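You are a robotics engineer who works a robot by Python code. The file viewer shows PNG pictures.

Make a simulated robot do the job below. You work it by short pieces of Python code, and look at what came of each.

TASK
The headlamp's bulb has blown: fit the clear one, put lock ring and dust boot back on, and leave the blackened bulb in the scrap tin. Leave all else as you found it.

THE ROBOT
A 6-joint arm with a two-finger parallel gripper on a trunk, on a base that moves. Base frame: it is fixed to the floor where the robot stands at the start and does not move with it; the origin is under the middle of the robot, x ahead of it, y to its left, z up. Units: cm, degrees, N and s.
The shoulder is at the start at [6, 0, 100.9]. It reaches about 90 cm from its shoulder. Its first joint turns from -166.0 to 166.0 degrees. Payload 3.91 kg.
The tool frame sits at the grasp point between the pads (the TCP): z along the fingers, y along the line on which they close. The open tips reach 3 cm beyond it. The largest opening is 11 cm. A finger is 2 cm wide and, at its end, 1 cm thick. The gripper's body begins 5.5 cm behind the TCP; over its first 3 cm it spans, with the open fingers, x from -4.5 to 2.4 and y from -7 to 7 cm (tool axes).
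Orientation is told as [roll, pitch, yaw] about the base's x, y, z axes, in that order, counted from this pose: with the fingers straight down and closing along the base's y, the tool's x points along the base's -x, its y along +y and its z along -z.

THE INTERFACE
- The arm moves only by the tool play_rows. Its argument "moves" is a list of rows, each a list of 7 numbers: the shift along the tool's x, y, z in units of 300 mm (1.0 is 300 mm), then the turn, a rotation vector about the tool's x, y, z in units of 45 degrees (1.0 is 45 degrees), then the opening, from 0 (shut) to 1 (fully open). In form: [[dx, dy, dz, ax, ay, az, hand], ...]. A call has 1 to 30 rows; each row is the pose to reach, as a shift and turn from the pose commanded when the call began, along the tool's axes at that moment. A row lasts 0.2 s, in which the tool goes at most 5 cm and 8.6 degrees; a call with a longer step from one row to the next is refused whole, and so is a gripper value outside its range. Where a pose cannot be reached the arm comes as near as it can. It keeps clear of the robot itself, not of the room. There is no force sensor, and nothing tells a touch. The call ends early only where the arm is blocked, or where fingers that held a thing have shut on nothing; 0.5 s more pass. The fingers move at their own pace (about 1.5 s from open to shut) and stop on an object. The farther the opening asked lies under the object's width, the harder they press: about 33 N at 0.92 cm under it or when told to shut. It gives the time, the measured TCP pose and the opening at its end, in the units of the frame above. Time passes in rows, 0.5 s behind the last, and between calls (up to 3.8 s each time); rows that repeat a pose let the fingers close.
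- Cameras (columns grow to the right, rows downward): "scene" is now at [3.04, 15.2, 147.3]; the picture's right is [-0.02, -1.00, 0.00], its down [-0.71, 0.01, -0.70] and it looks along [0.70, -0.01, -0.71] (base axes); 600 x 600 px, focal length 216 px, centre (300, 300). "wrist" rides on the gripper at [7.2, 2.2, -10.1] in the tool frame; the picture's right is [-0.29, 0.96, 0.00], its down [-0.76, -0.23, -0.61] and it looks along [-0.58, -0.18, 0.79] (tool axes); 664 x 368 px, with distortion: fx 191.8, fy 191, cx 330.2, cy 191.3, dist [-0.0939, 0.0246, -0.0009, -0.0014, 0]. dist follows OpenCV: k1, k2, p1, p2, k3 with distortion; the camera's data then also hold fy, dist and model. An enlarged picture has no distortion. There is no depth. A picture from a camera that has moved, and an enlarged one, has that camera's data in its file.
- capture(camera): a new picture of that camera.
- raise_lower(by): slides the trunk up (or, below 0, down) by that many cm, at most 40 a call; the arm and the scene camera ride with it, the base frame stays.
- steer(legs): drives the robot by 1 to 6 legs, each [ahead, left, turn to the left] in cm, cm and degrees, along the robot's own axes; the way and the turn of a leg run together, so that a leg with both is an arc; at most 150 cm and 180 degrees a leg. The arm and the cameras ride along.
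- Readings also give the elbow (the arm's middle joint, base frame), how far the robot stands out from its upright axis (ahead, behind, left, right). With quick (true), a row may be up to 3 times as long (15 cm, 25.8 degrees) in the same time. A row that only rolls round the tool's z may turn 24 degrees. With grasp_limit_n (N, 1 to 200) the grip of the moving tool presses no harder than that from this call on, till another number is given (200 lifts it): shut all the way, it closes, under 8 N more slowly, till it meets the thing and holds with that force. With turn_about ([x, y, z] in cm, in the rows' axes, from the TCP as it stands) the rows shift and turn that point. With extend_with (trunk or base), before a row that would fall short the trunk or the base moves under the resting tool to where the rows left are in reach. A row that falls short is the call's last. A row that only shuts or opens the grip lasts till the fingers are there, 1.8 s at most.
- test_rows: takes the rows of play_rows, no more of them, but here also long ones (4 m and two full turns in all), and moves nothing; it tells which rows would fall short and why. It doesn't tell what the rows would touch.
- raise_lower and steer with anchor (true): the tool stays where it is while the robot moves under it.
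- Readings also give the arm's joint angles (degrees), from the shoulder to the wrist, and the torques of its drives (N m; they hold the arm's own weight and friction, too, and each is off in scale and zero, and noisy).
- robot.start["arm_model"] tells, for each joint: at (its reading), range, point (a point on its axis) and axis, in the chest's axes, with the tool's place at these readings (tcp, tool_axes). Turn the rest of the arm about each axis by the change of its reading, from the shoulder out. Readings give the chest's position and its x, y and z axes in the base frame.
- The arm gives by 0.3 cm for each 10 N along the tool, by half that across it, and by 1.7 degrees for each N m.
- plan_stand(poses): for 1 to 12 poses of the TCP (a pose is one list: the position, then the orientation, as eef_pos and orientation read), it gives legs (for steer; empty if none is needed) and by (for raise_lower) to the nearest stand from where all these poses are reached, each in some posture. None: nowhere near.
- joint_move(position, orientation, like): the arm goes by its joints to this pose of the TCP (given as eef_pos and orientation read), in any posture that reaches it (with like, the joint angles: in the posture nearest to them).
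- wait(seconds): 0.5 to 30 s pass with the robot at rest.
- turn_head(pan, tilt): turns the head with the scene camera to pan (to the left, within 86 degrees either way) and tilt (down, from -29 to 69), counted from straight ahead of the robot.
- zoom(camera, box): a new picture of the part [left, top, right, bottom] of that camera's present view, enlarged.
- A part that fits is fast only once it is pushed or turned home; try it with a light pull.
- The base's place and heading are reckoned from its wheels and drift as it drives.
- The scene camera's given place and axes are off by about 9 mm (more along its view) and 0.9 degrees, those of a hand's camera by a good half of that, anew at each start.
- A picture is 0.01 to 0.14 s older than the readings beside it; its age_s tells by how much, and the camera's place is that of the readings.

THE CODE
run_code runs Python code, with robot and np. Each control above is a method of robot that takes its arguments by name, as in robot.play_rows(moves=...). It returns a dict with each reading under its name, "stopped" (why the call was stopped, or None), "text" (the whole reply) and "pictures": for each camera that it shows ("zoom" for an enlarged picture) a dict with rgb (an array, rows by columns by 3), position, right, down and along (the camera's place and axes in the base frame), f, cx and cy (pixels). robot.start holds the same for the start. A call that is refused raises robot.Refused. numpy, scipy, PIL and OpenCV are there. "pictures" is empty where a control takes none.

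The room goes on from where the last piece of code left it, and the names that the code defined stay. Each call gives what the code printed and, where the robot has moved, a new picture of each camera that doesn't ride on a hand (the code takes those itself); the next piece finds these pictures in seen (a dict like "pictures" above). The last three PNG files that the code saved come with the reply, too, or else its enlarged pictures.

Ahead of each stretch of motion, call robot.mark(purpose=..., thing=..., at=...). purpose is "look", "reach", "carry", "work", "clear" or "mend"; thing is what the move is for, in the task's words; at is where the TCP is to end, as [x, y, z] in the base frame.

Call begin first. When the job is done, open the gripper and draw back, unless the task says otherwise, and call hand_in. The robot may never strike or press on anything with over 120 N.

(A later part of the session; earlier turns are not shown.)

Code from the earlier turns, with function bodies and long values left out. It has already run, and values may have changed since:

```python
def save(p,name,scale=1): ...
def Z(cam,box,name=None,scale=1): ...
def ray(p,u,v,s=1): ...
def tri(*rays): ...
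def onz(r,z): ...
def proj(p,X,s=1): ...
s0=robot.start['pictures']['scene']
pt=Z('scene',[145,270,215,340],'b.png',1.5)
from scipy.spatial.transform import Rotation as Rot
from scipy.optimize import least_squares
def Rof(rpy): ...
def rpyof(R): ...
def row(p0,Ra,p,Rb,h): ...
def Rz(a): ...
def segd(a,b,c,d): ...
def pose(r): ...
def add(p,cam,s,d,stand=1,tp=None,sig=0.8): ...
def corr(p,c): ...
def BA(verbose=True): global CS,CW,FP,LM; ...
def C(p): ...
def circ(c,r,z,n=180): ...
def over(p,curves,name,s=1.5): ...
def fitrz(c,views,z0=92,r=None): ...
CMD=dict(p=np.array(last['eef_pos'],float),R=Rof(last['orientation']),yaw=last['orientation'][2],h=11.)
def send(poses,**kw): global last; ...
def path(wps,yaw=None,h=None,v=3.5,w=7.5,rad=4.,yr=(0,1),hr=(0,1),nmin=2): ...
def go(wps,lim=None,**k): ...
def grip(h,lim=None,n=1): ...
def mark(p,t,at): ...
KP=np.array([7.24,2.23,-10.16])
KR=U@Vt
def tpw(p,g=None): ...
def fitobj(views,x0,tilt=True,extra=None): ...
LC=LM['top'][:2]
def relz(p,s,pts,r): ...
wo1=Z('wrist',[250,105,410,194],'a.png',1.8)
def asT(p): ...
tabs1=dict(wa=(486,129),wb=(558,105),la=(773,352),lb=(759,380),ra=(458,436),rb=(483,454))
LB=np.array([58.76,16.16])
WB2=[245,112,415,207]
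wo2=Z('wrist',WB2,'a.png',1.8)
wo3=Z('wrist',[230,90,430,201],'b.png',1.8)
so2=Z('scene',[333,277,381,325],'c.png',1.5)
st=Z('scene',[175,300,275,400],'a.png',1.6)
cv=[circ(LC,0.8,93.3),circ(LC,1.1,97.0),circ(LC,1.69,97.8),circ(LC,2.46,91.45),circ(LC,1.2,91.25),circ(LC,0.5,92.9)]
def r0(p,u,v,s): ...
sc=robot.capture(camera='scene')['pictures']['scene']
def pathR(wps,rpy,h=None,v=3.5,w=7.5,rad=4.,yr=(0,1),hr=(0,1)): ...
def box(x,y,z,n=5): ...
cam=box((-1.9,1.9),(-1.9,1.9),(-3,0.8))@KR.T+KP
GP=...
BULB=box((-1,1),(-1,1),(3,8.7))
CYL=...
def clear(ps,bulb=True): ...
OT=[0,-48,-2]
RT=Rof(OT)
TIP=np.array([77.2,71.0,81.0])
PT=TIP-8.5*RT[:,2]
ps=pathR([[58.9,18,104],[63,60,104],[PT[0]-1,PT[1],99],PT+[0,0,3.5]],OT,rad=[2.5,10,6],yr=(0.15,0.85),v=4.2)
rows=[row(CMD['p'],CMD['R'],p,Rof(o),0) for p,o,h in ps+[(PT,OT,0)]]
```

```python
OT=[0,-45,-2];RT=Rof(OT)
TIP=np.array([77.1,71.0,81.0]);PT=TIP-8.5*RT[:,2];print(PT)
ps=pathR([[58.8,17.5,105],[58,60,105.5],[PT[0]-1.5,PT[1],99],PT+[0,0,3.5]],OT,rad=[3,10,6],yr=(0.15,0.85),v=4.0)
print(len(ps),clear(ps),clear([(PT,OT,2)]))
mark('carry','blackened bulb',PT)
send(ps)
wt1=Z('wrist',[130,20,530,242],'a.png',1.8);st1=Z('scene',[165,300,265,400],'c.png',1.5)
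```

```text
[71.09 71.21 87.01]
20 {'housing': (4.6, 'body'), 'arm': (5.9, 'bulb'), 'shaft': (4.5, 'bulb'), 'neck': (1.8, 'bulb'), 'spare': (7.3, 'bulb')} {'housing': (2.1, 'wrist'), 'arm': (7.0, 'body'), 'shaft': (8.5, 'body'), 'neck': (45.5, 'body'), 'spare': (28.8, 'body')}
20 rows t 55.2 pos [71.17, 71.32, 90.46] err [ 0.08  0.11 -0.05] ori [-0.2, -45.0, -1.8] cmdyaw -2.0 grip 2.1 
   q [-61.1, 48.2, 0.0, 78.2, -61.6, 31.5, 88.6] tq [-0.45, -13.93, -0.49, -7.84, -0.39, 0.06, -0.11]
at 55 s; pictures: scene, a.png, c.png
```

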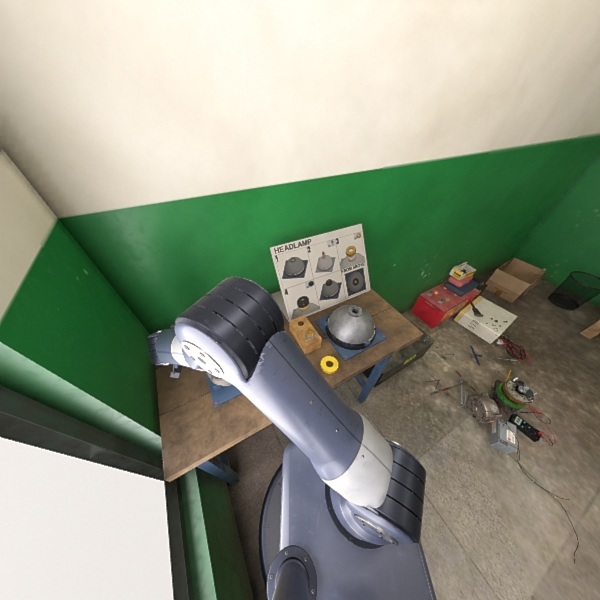

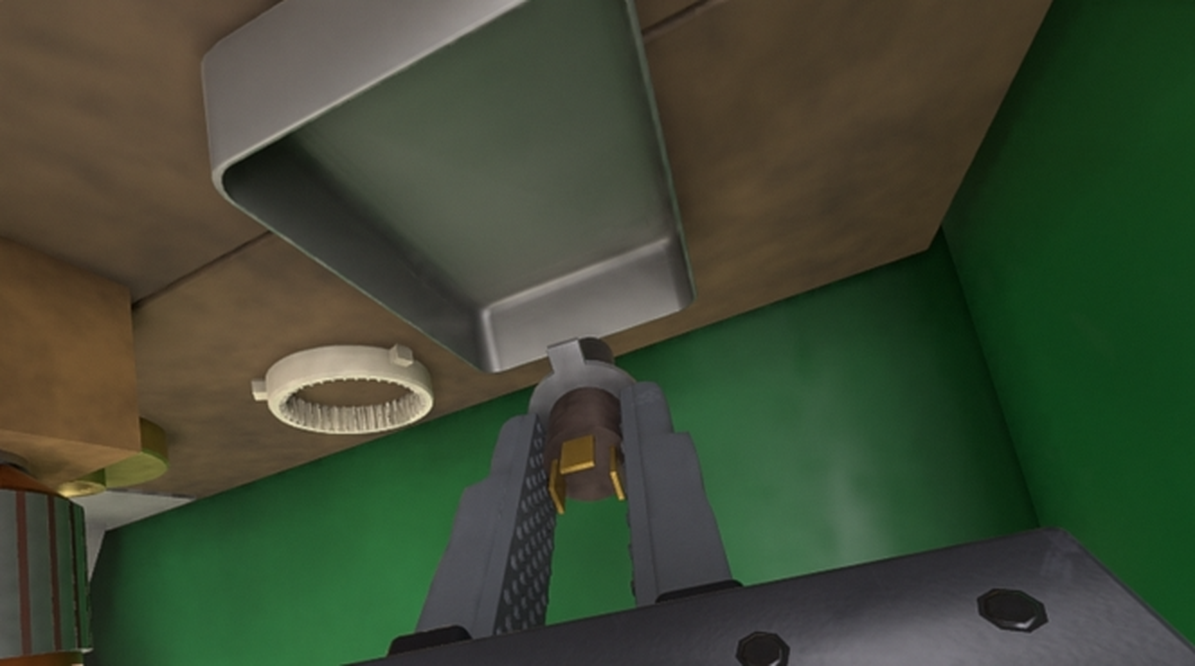

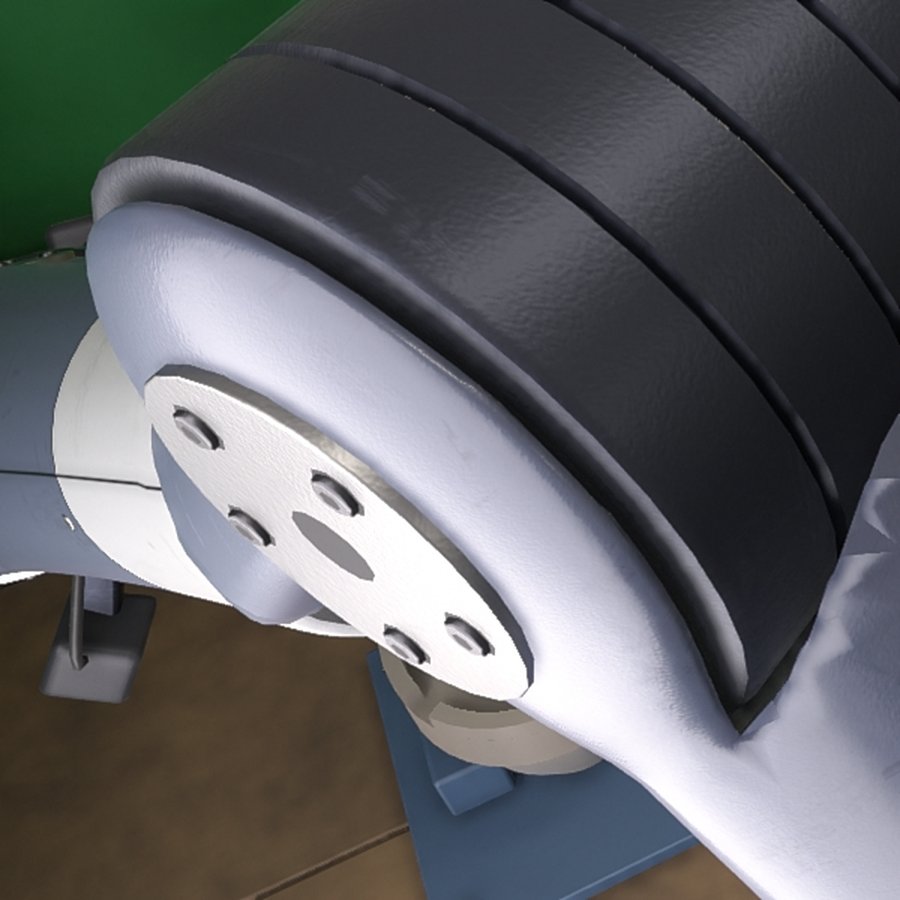

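```python
for n,a,b in [('tinFL',(690,304),(78,335)),('tinFR',(489,372),(312,259)),('tinNR',(218,180),(366,488)),('floorFR',(485,311),(322,303)),('floorFL',(668,240),(110,380))]:
    print(n,*tri(ray(C(wt1),*a,1.8),ray(C(st),*b,1.6)))
sn=Z('scene',[337,294,373,330],'a.png',1.5)
sp2=Z('scene',[290,316,326,352],'b.png',1.5)
pb=Z('scene',[328,222,376,270],'c.png',1.5)
```

```text
tinFL [78.55 74.91 83.06] [0.009242680385399826, 0.009242680385402659]
tinFR [79.1  66.46 82.93] [0.07879065810433963, 0.078790658104309]
tinNR [67.68 65.87 82.89] [0.020513354473680367, 0.020513354473677824]
floorFR [79.07 66.79 80.31] [0.07094029937137776, 0.07094029937135785]
floorFL [78.06 74.64 80.65] [0.04090204015261523, 0.04090204015264207]
at 55 s; pictures: a.png, b.png, c.png
```

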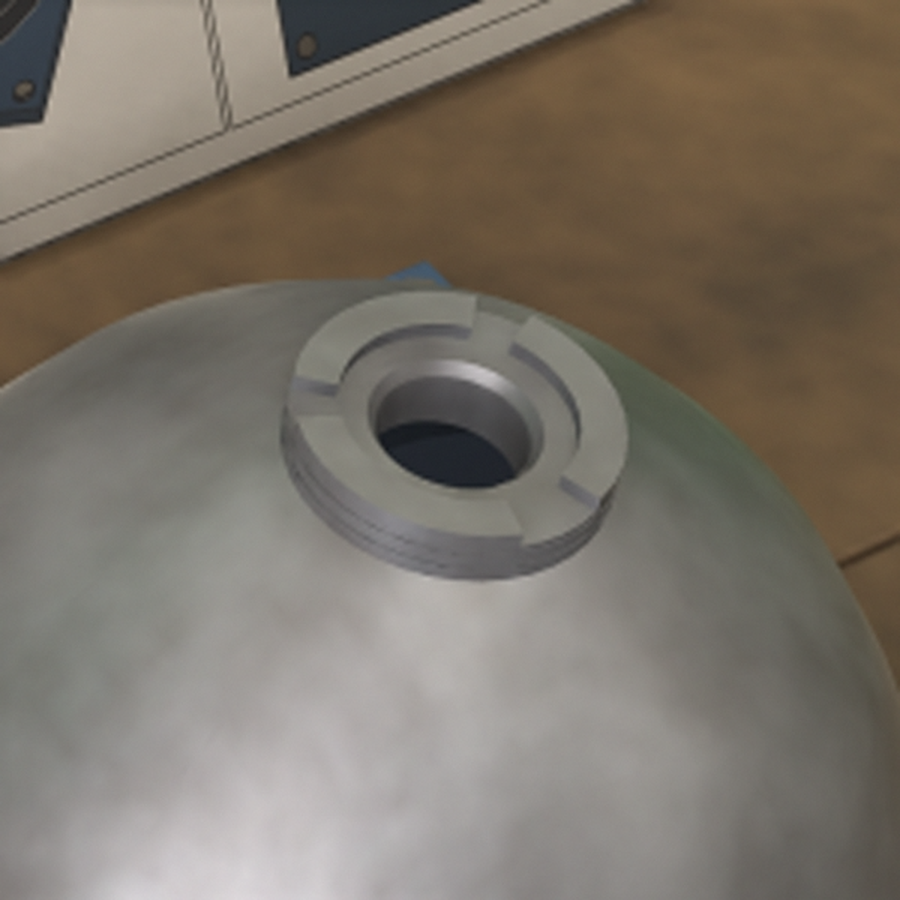

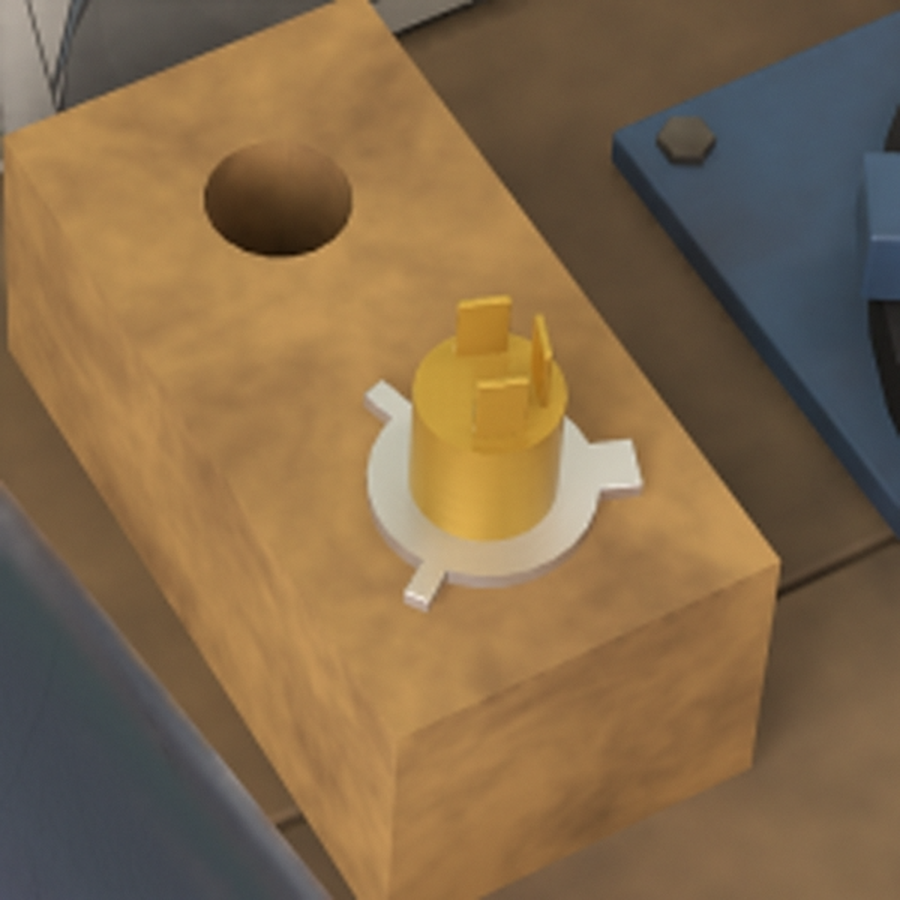

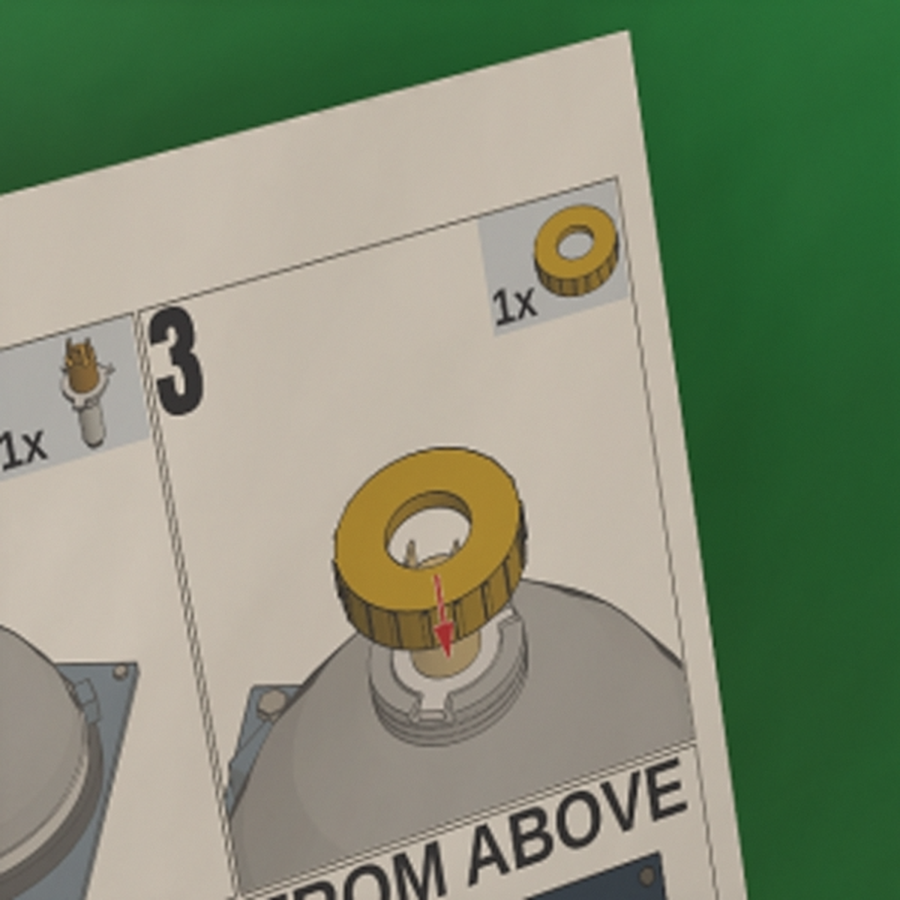

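```python
PT=np.array([70.8,71.0,86.9]);print(clear([(PT,OT,2)]))
ps=[(p,np.array(OT,float),0) for p,y,h in path([PT],v=1.3)]
send(ps)
wt2=Z('wrist',[130,40,530,262],'a.png',1.8)
mark('clear','blackened bulb',PT+[-2,0,12])
send([(PT,np.array(OT,float),4.8)])
wt3=Z('wrist',[130,40,530,262],'b.png',1.8)
```

```text
{'housing': (1.9, 'body'), 'arm': (6.8, 'body'), 'shaft': (8.3, 'body'), 'neck': (45.3, 'body'), 'spare': (28.6, 'body')}
5 rows t 56.5 pos [70.76, 71.05, 87.02] err [-0.04  0.05  0.12] ori [-0.2, -45.0, -1.8] cmdyaw -2.0 grip 2.1 
   q [-61.0, 51.6, 0.0, 79.5, -68.8, 29.5, 96.9] tq [-0.42, -13.86, -0.5, -6.95, -0.44, 0.08, -0.06] 
1 rows t 57.5 pos [70.8, 71.02, 86.99] err [0.   0.02 0.09] ori [-0.2, -45.0, -1.7] cmdyaw -2.0 grip 4.79 
   q [-61.0, 51.6, 0.0, 79.5, -68.7, 29.4, 96.7] tq [-0.39, -13.68, -0.5, -7.01, -0.38, 0.11, -0.06]
at 58 s; pictures: scene, a.png, b.png
```

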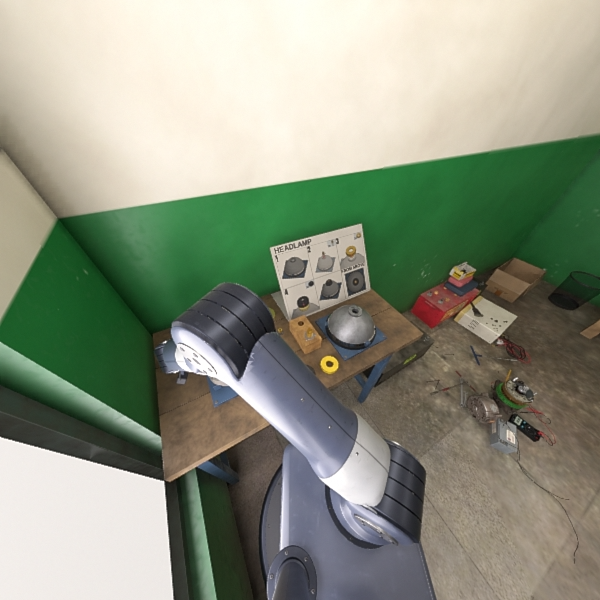

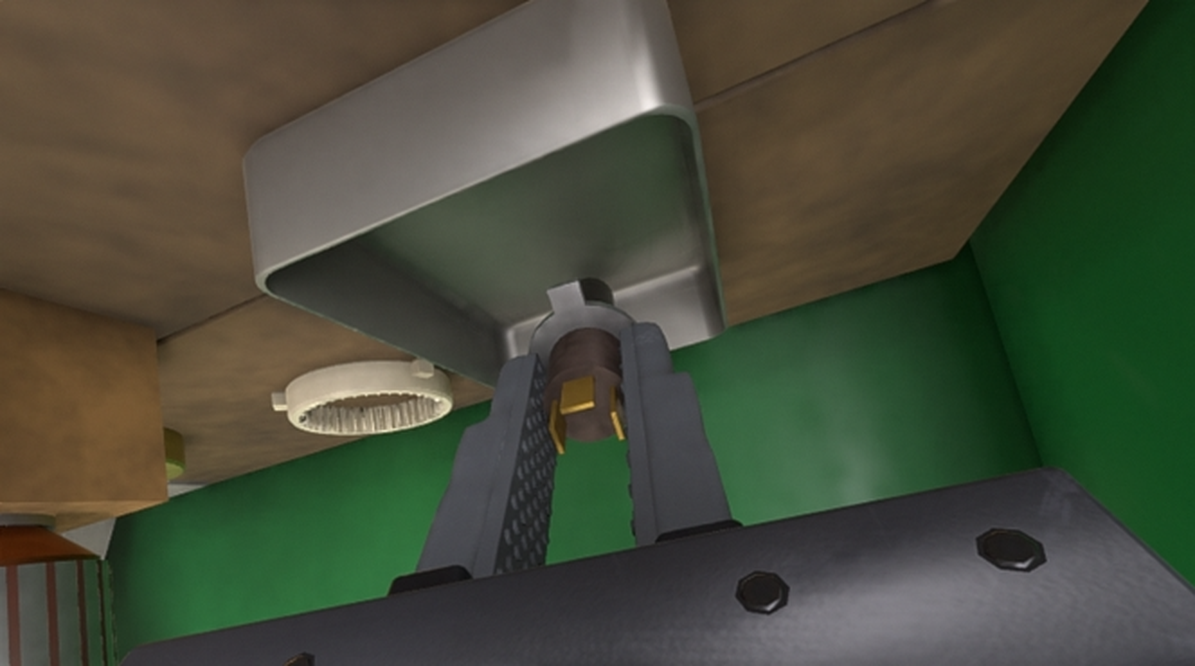

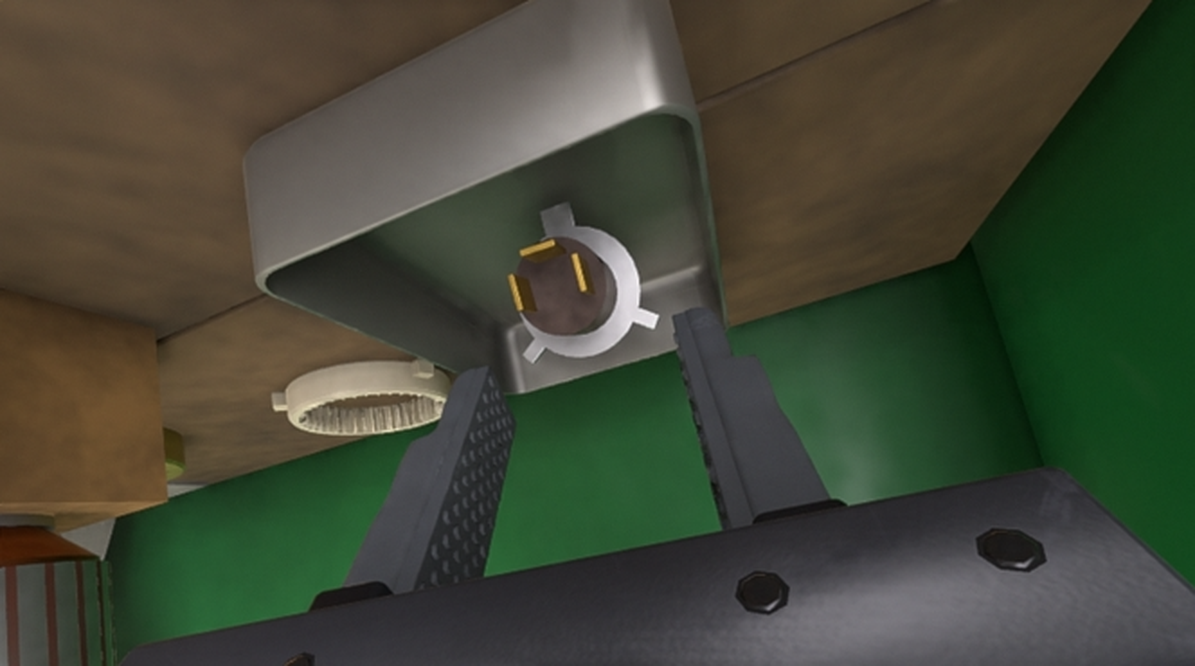

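```python
SPc=np.array([59.05,33.72])
ps=pathR([[69.5,71,101],[58,58,103],[*SPc,99],[*SPc,91.15]],[0,0,74.8],h=4.6,rad=[6,8,5],yr=(0.17,0.9),v=4.0,w=7.8)
print(len(ps),clear(ps,False))
mark('reach','clear bulb',[*SPc,88.95])
send(ps)
wn1=Z('wrist',[250,105,410,194],'a.png',1.8);st2=Z('scene',[175,320,225,370],'c.png',1.5)
```

```text
18 {'housing': (2.5, 'body'), 'arm': (6.9, 'body'), 'shaft': (6.8, 'fing'), 'neck': (10.4, 'cam'), 'spare': (0.0, 'fing')}
18 rows t 61.5 pos [58.89, 33.72, 91.12] err [-0.16  0.   -0.03] ori [0.2, 0.1, 74.9] cmdyaw 74.8 grip 4.79 
   q [-13.6, 32.0, 0.0, 93.1, 0.0, 55.1, -83.8] tq [-0.22, -10.62, -0.45, -7.02, -0.15, 0.06, -0.03]
at 62 s; pictures: scene, a.png, c.png
```

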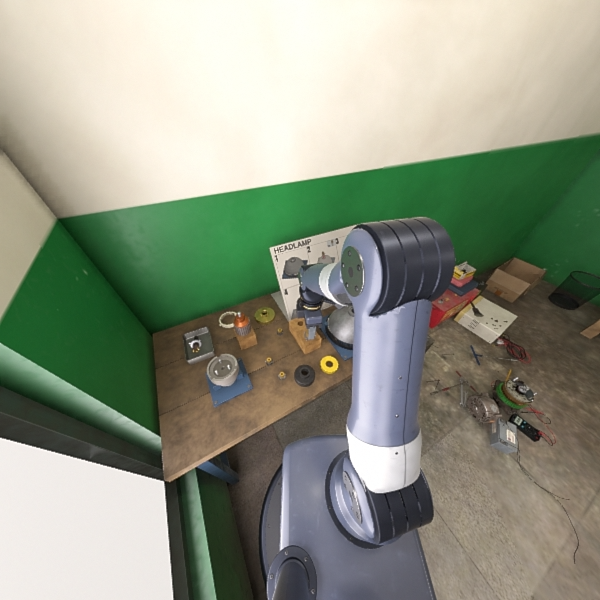

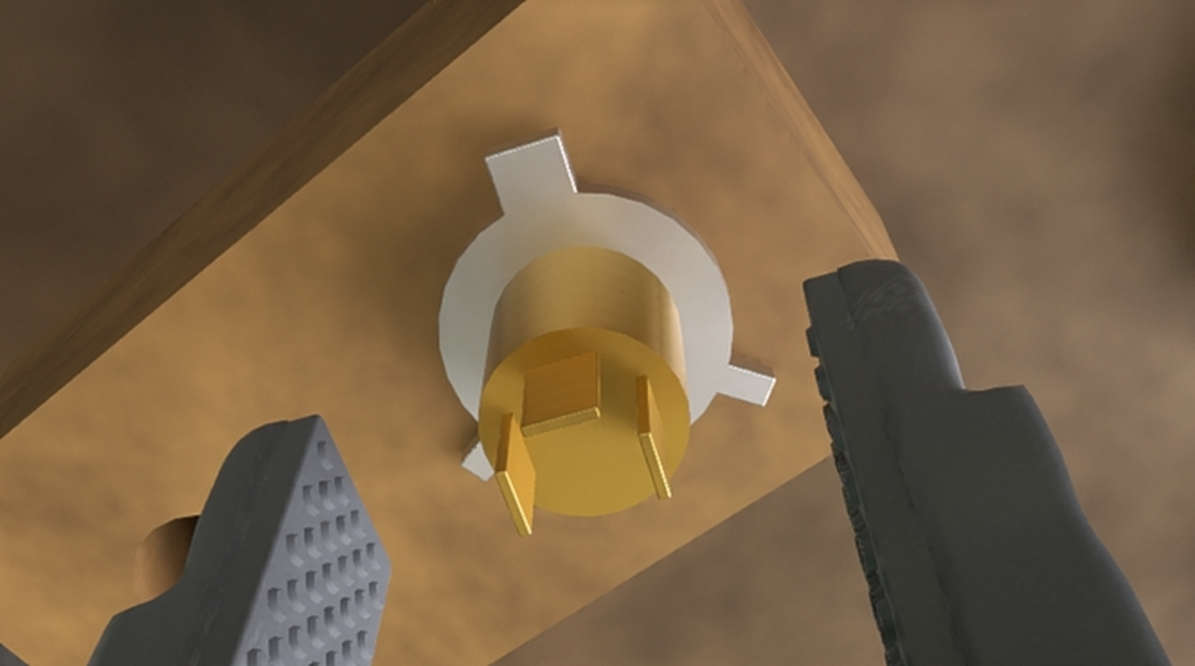

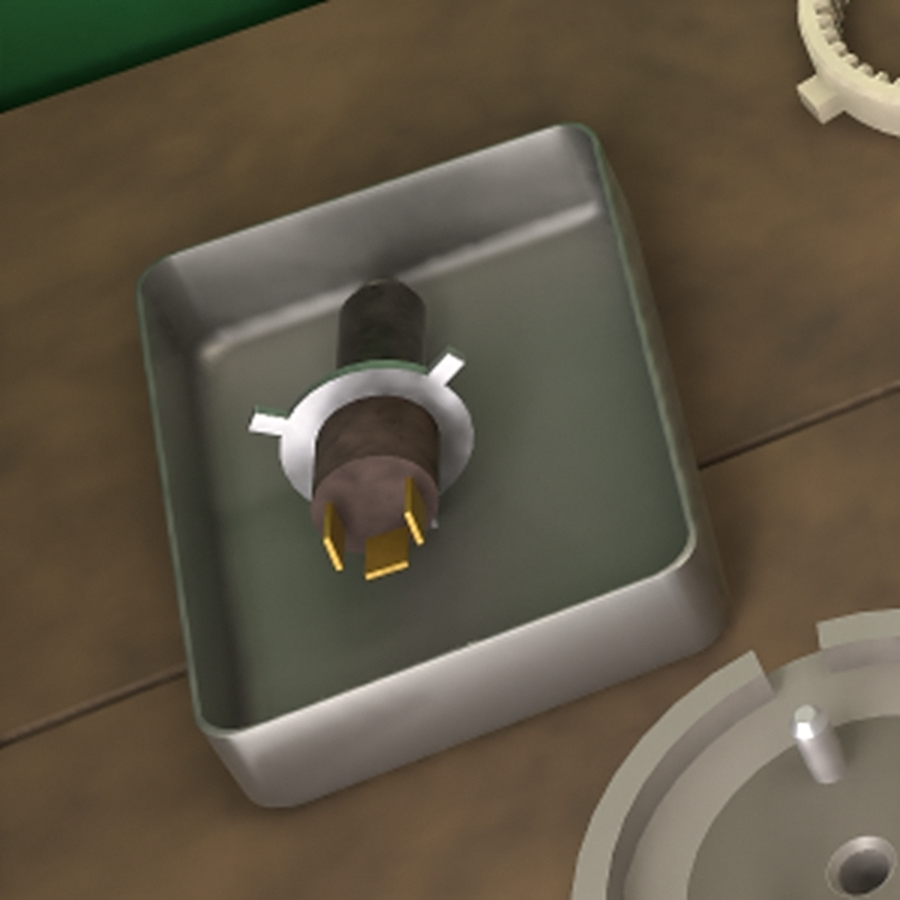

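```python
def pol(r,a): return np.array([r*np.cos(np.radians(a)),r*np.sin(np.radians(a)),0])
BM=dict(wa=pol(2.315,190.2),wb=pol(2.315,169.8),la=pol(2.315,59.7),lb=pol(2.315,50),ra=pol(2.315,-59.7),rb=pol(2.315,-50))
def fitbulb(p,s,tabs,circs,z0,tilt=False):
    q=C(asT(p))
    def f(x):
        R=Rot.from_rotvec([x[4],x[5],0],degrees=True).as_matrix()@Rz(x[3]);res=[]
        for k,uv in tabs.items(): res+=list((proj(q,x[:3]+R@BM[k],s)-uv)/90)
        for r,z,pts in circs:
            for u,v in pts:
                o,d=ray(q,u,v,s);res.append(np.linalg.norm(onz((R.T@(o-x[:3]),R.T@d),z)[:2])-r)
        return res+list(x[4:6]*(1e-4 if tilt else 10))
    r=least_squares(f,[0,0,z0,0,0,0]);return r.x,np.sqrt(np.mean(r.fun**2)).round(3)
print('old',fitbulb(wo1,1.8,tabs1,[(1.1,2.15,[(580,296),(477,388),(687,392),(585,485)]),(1.1,0,[(585,219)])],-5.5))
x,e=fitbulb(wn1,1.8,dict(wa=(485,158),wb=(560,134),la=(775,377),lb=(763,406),ra=(461,464),rb=(485,480)),[(1.1,2.15,[(582,327),(479,420),(690,422),(588,516)]),(1.1,0,[(585,247)])],-5.5)
print('new',x,e)
print('old gripped',fitbulb(wo2,1.8,dict(wa=(479,152),wb=(557,127)),[(1.1,2.15,[(578,338),(469,432),(585,527)]),(1.1,0,[(583,244),(520,263),(640,261)])],-3.4))
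```

```text
old (array([-0.16,  0.03, -5.59,  0.03, -0.  , -0.  ]), np.float64(0.009))
new [ 0.05 -0.01 -5.3   0.43 -0.   -0.  ] 0.011
old gripped (array([-0.03,  0.  , -3.38, -0.27, -0.  , -0.  ]), np.float64(0.015))
at 62 s; pictures: none, as the robot has not moved
```

```python
SPc=SPc+(Rz(74.8)@[0.05,-0.01,0])[:2]
send(path([[*SPc,89.15]],yaw=75.2,h=3.4,v=1.5))
grip(0,lim=20,n=2)
wn2=Z('wrist',WB2,'a.png',1.8)
mark('carry','clear bulb',[*LB,94.8])
send([([*SPc,89.15+d],75.2,0) for d in (0.2,0.6,1.3,2.3,3.6,5.0,6.2,7.0)])
wn3=Z('wrist',WB2,'b.png',1.8);sn2=Z('scene',[285,290,340,345],'c.png',1.5)
```

```text
2 rows t 62.3 pos [58.82, 33.79, 89.21] err [-0.25  0.02  0.06] ori [0.1, 0.2, 75.1] cmdyaw 75.2 grip 3.43 
   q [-13.7, 33.9, 0.0, 94.3, -0.2, 51.9, -83.9] tq [-0.08, -10.57, -0.48, -6.9, -0.09, 0.13, -0.02] 
2 rows t 63.5 pos [59.01, 33.65, 89.17] err [-0.06 -0.12  0.02] ori [0.1, -0.1, 75.0] cmdyaw 75.2 grip 2.1 
   q [-13.6, 34.0, 0.0, 94.0, 0.2, 52.0, -84.2] tq [-0.28, -10.24, -0.41, -6.24, -0.13, -0.01, -0.07] 
8 rows t 66.2 pos [59.02, 33.87, 96.28] err [-0.05  0.1   0.13] ori [0.1, -0.2, 75.1] cmdyaw 75.2 grip 2.1 
   q [-13.6, 27.0, 0.0, 89.9, 0.2, 63.1, -84.2] tq [-0.47, -9.5, -0.47, -7.52, -0.15, 0.02, -0.04]
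at 66 s; pictures: scene, a.png, b.png, c.png
```

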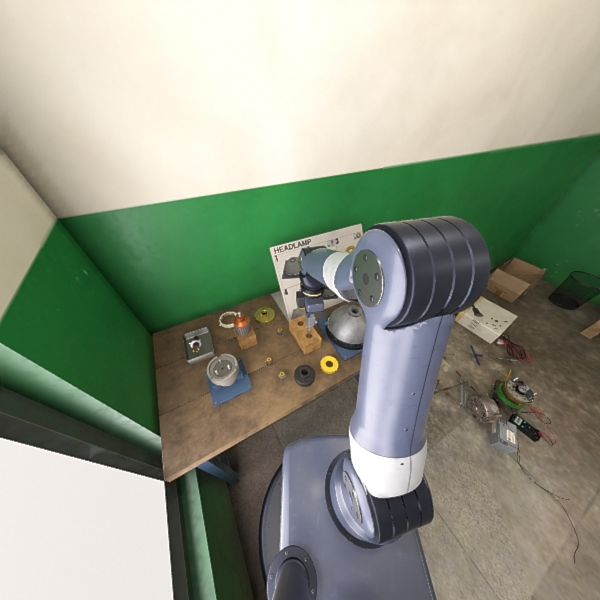

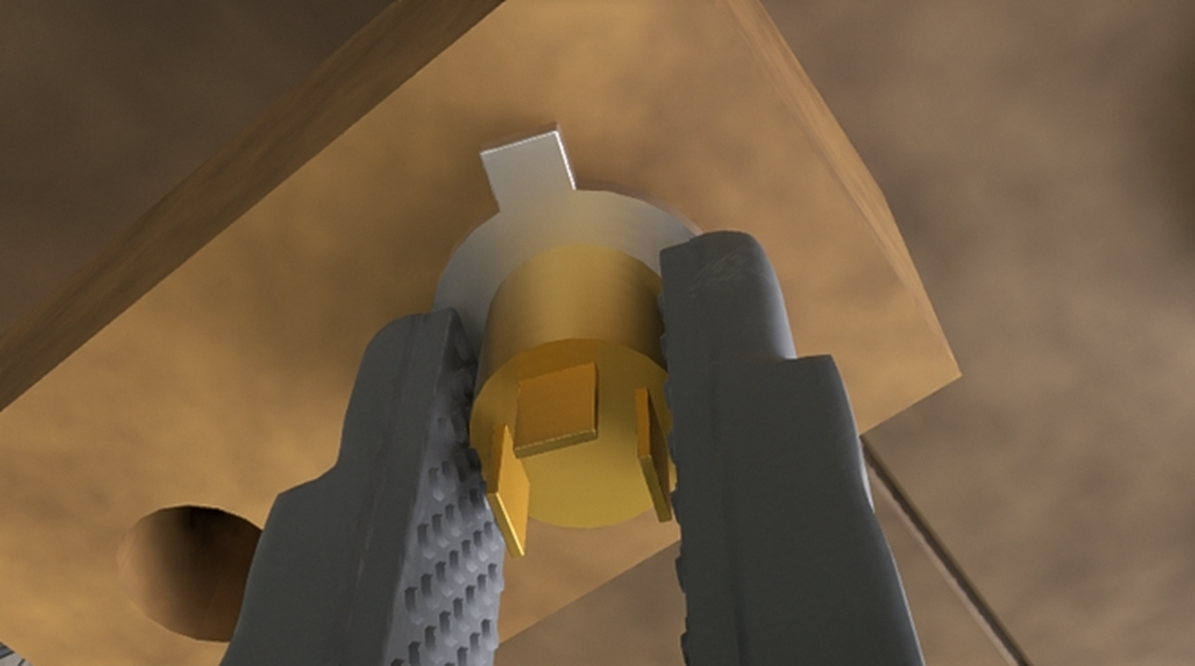

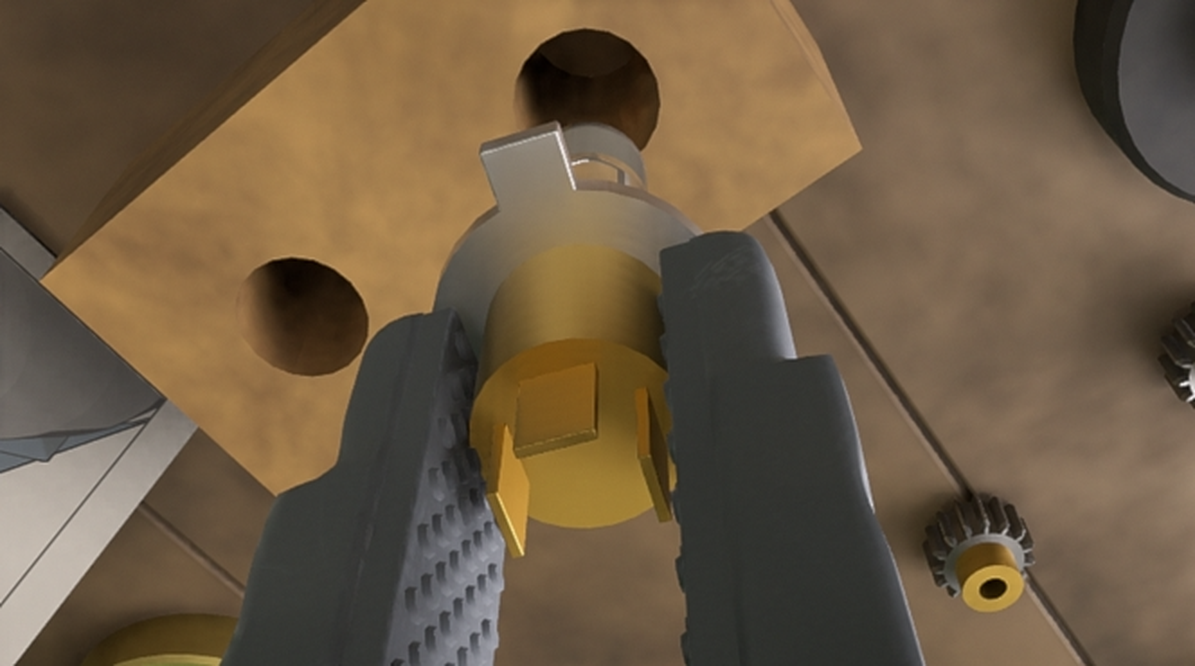

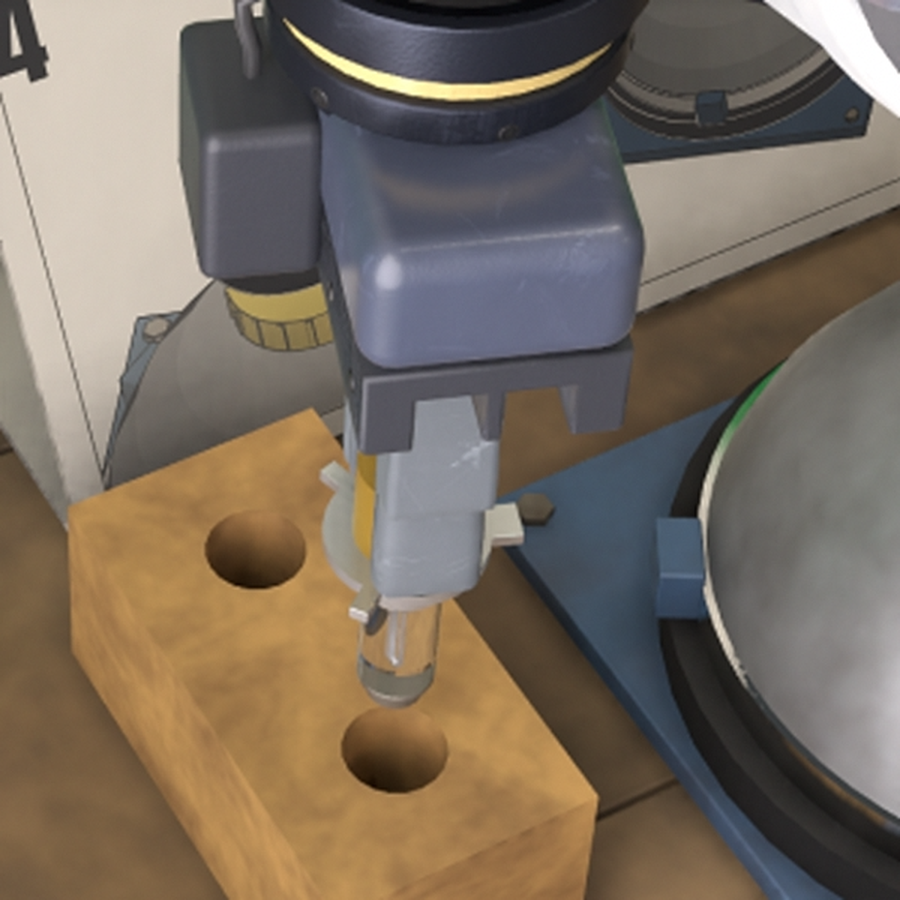

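```python
go([[*SPc,103],[*LB,103.3],[*LB,101.1]],yaw=5.3,rad=[6.5,2],yr=(0,0.9),v=3.2)
wn4=Z('wrist',[230,90,430,201],'a.png',1.8);sn3=Z('scene',[333,277,381,325],'c.png',1.5)
import cv2
def cmp(a,b,name,s=1.8):
    g=lambda p:cv2.cvtColor(p['rgb'].astype(np.uint8),cv2.COLOR_RGB2GRAY)
    save(dict(rgb=np.stack([g(a),g(b),g(b)],-1)),name,s)
def shift(a,b,bx,s=1.8,m=14):
    g=lambda p:cv2.GaussianBlur(cv2.cvtColor(p['rgb'].astype(np.uint8),cv2.COLOR_RGB2GRAY).astype(np.float32),(0,0),.8)
    x0,y0,x1,y1=[int(v/s) for v in bx];A=g(a)[y0:y1,x0:x1];B=g(b)[y0-m:y1+m,x0-m:x1+m]
    r=cv2.matchTemplate(B,A,cv2.TM_CCOEFF_NORMED);j,i=np.unravel_index(r.argmax(),r.shape)
    pk=lambda a,b,c:.5*(a-c)/(a-2*b+c)
    return np.array([i-m+pk(*r[j,i-1:i+2]),j-m+pk(*r[j-1:j+2,i])])*s,round(float(r.max()),2)
cmp(wo3,wn4,'b.png')
print('neck',shift(wo3,wn4,(440,85,740,232)),'bolt',shift(wo3,wn4,(940,300,1040,380)),'tab',shift(wo3,wn4,(490,250,580,320)))
```

```text
13 rows t 69.3 pos [58.69, 16.04, 101.26] err [-0.07 -0.12  0.16] ori [0.0, 0.2, 5.5] cmdyaw 5.3 grip 2.1 
   q [7.5, 31.6, 0.0, 73.6, -0.1, 74.9, -35.6] tq [-0.49, -11.04, -0.5, -8.31, -0.08, 0.01, -0.1] 
neck (array([-2.63, -3.57]), 1.0) bolt (array([-1.9 , -0.14]), 0.99) tab (array([0.9, 1.4]), 0.77)
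at 69 s; pictures: scene, a.png, c.png, b.png
```

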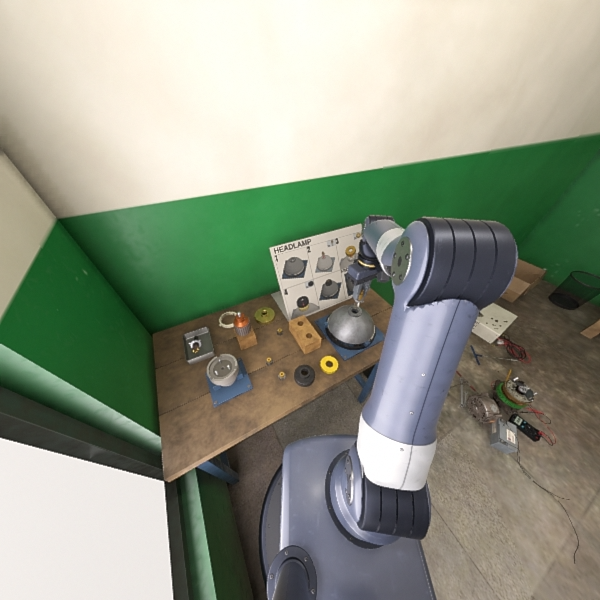

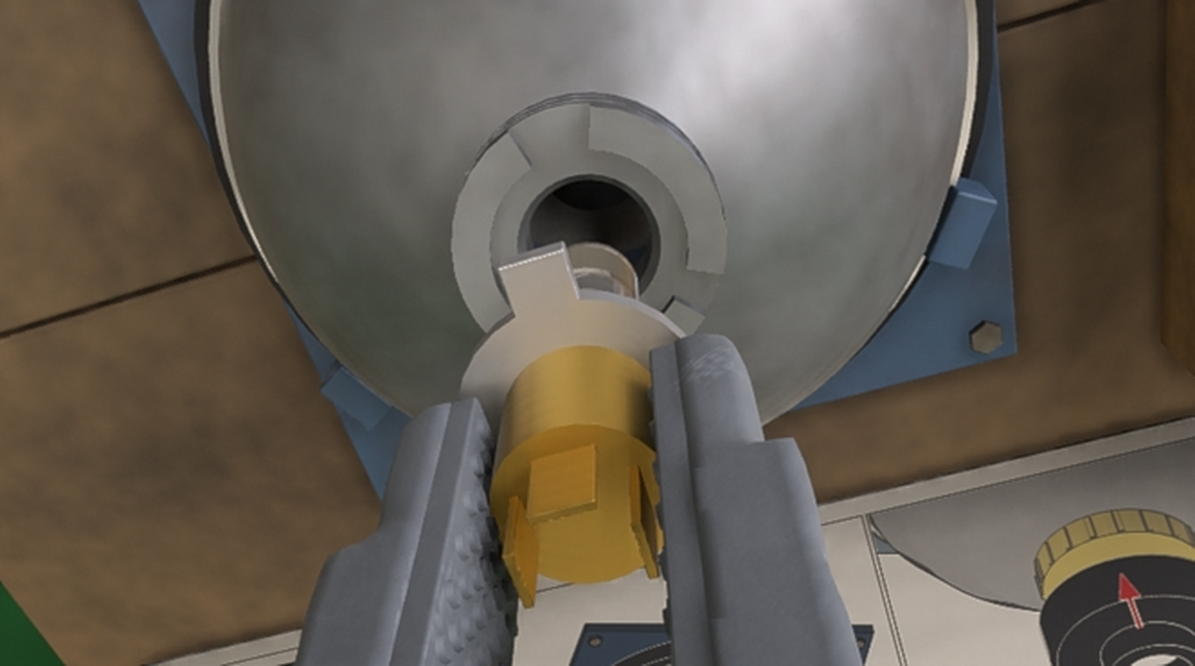

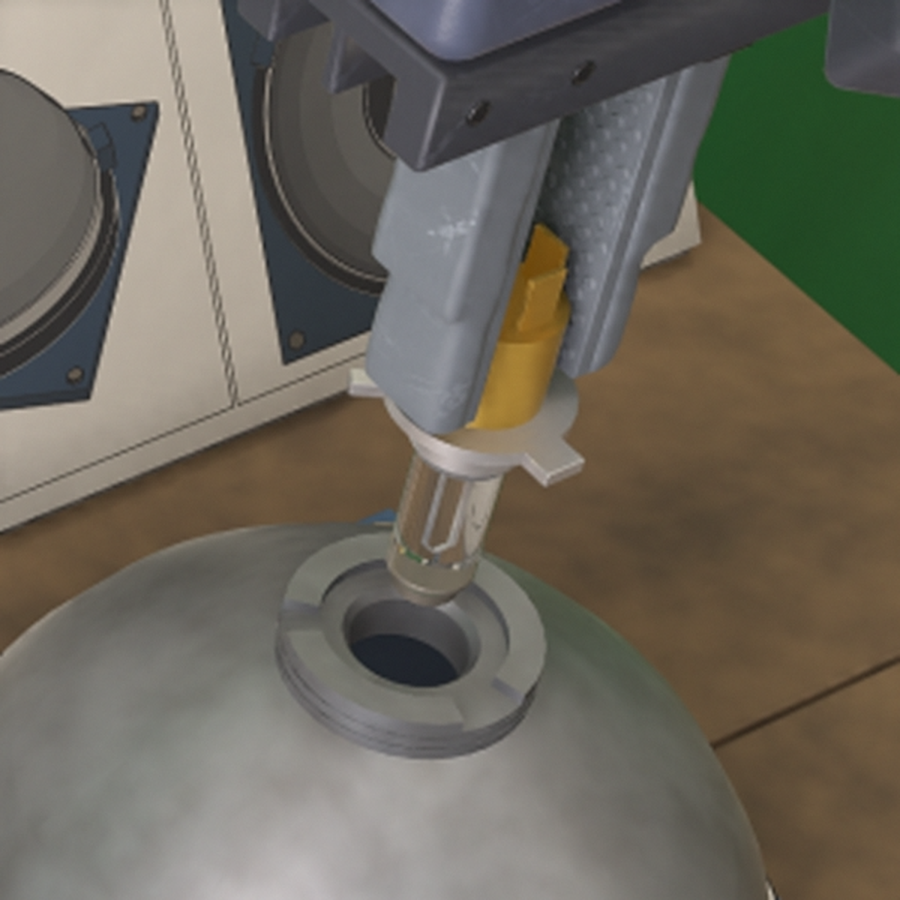

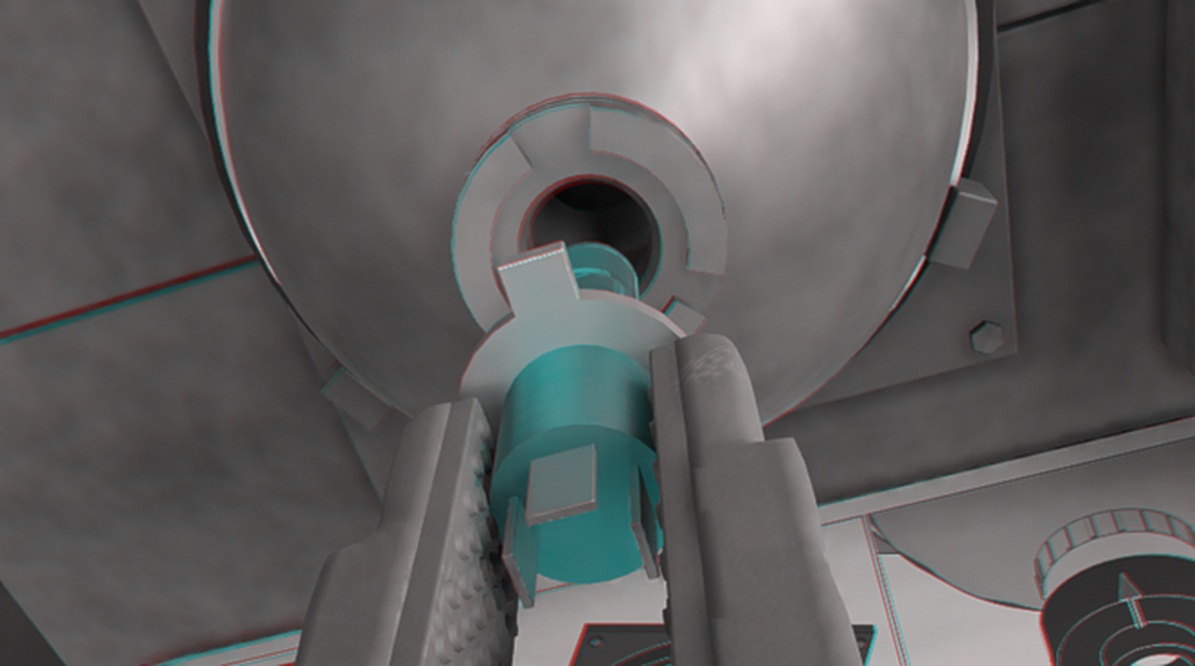

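```python
LB2=LB+[-0.04,-0.03]
go([[*LB2,96.0]],yaw=5.2,v=1.0)
wn5=Z('wrist',WB2,'a.png',1.8);sn4=Z('scene',[337,290,373,326],'c.png',1.5)
qa=C(asT(wo2))
for uv in [(582,118),(448,150)]:
    X=onz(ray(qa,*uv,1.8),-3.4);print('expected',proj(qa,X+[0,0,-1.2],1.8))
```

```text
8 rows t 71.1 pos [58.65, 16.15, 96.13] err [-0.07  0.02  0.13] ori [0.2, 0.2, 5.1] cmdyaw 5.2 grip 2.1 
   q [7.5, 35.0, 0.0, 77.9, -0.1, 67.3, -35.2] tq [0.18, -11.4, -0.52, -8.47, -0.09, 0.05, -0.14] 
expected [583.8   79.36]
expected [458.7 109.8]
at 71 s; pictures: scene, a.png, c.png
```

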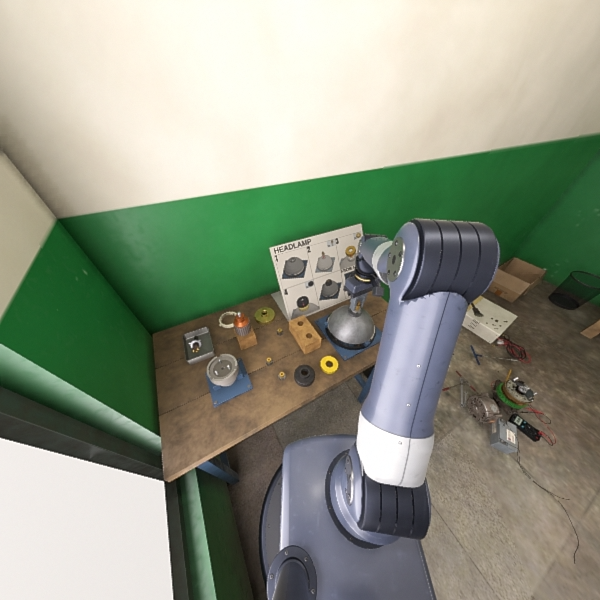

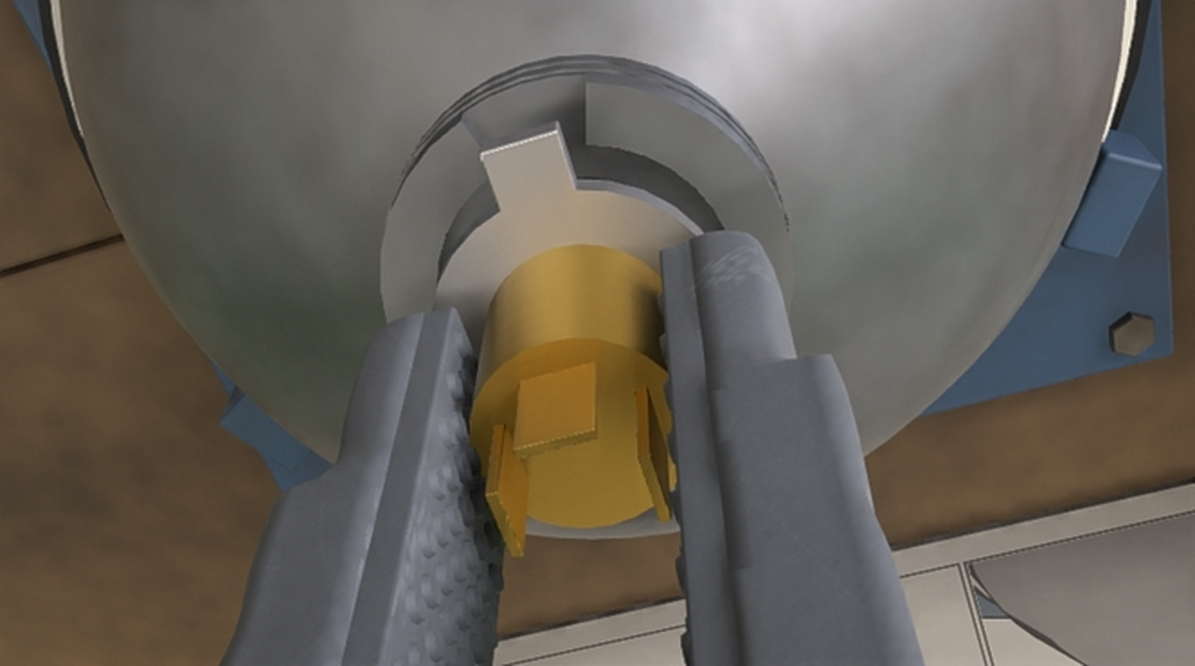

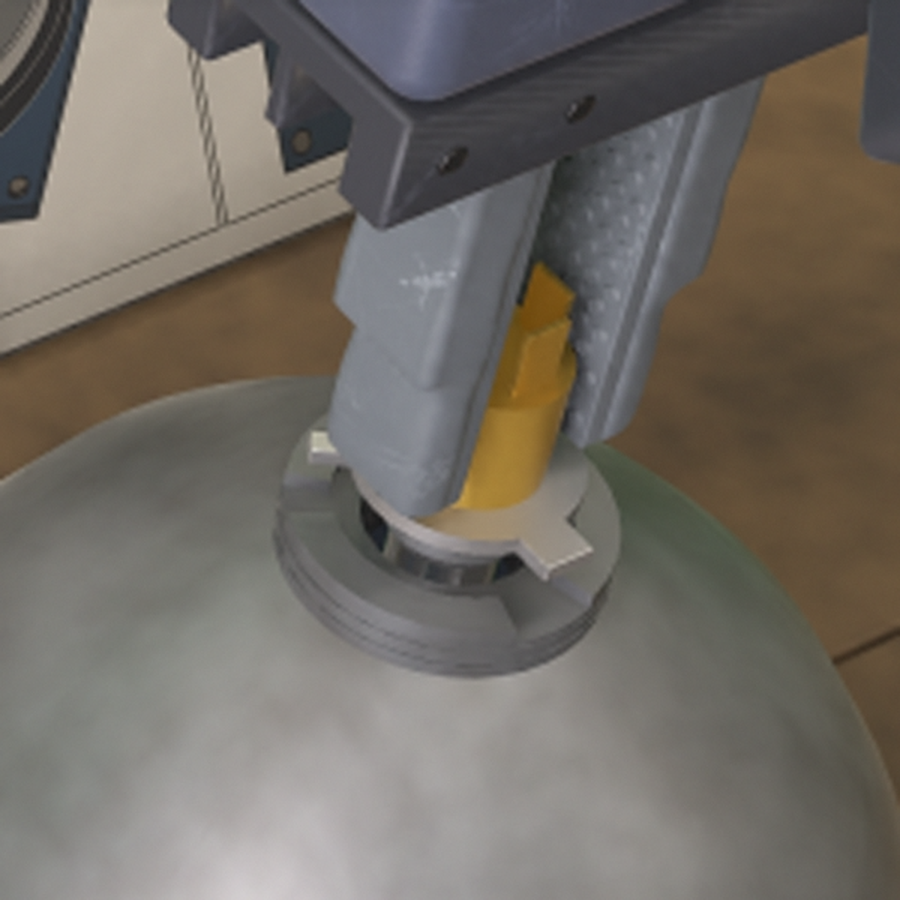

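```python
go([[*LB,94.65]],yaw=5.3,v=0.4)
wn6=Z('wrist',WB2,'a.png',1.8);sn5=Z('scene',[337,290,373,326],'c.png',1.5)
cmp(wo2,wn6,'b.png')
print('neck',shift(wo2,wn6,(575,75,760,170)),'bolt',shift(wo2,wn6,(1090,320,1165,400)),'tab',shift(wn3,wn6,(485,340,660,470)))
```

```text
6 rows t 72.6 pos [58.75, 16.11, 94.8] err [-0.01 -0.05  0.15] ori [0.1, 0.2, 5.1] cmdyaw 5.3 grip 2.1 
   q [7.5, 35.9, 0.0, 78.7, -0.1, 65.6, -35.1] tq [-0.52, -8.65, -0.41, -5.4, -0.05, 0.08, -0.06] 
neck (array([2.65, 1.36]), 1.0) bolt (array([ 4.51, -0.43]), 0.98) tab (array([1.19, 5.11]), 0.64)
at 73 s; pictures: scene, a.png, c.png, b.png
```

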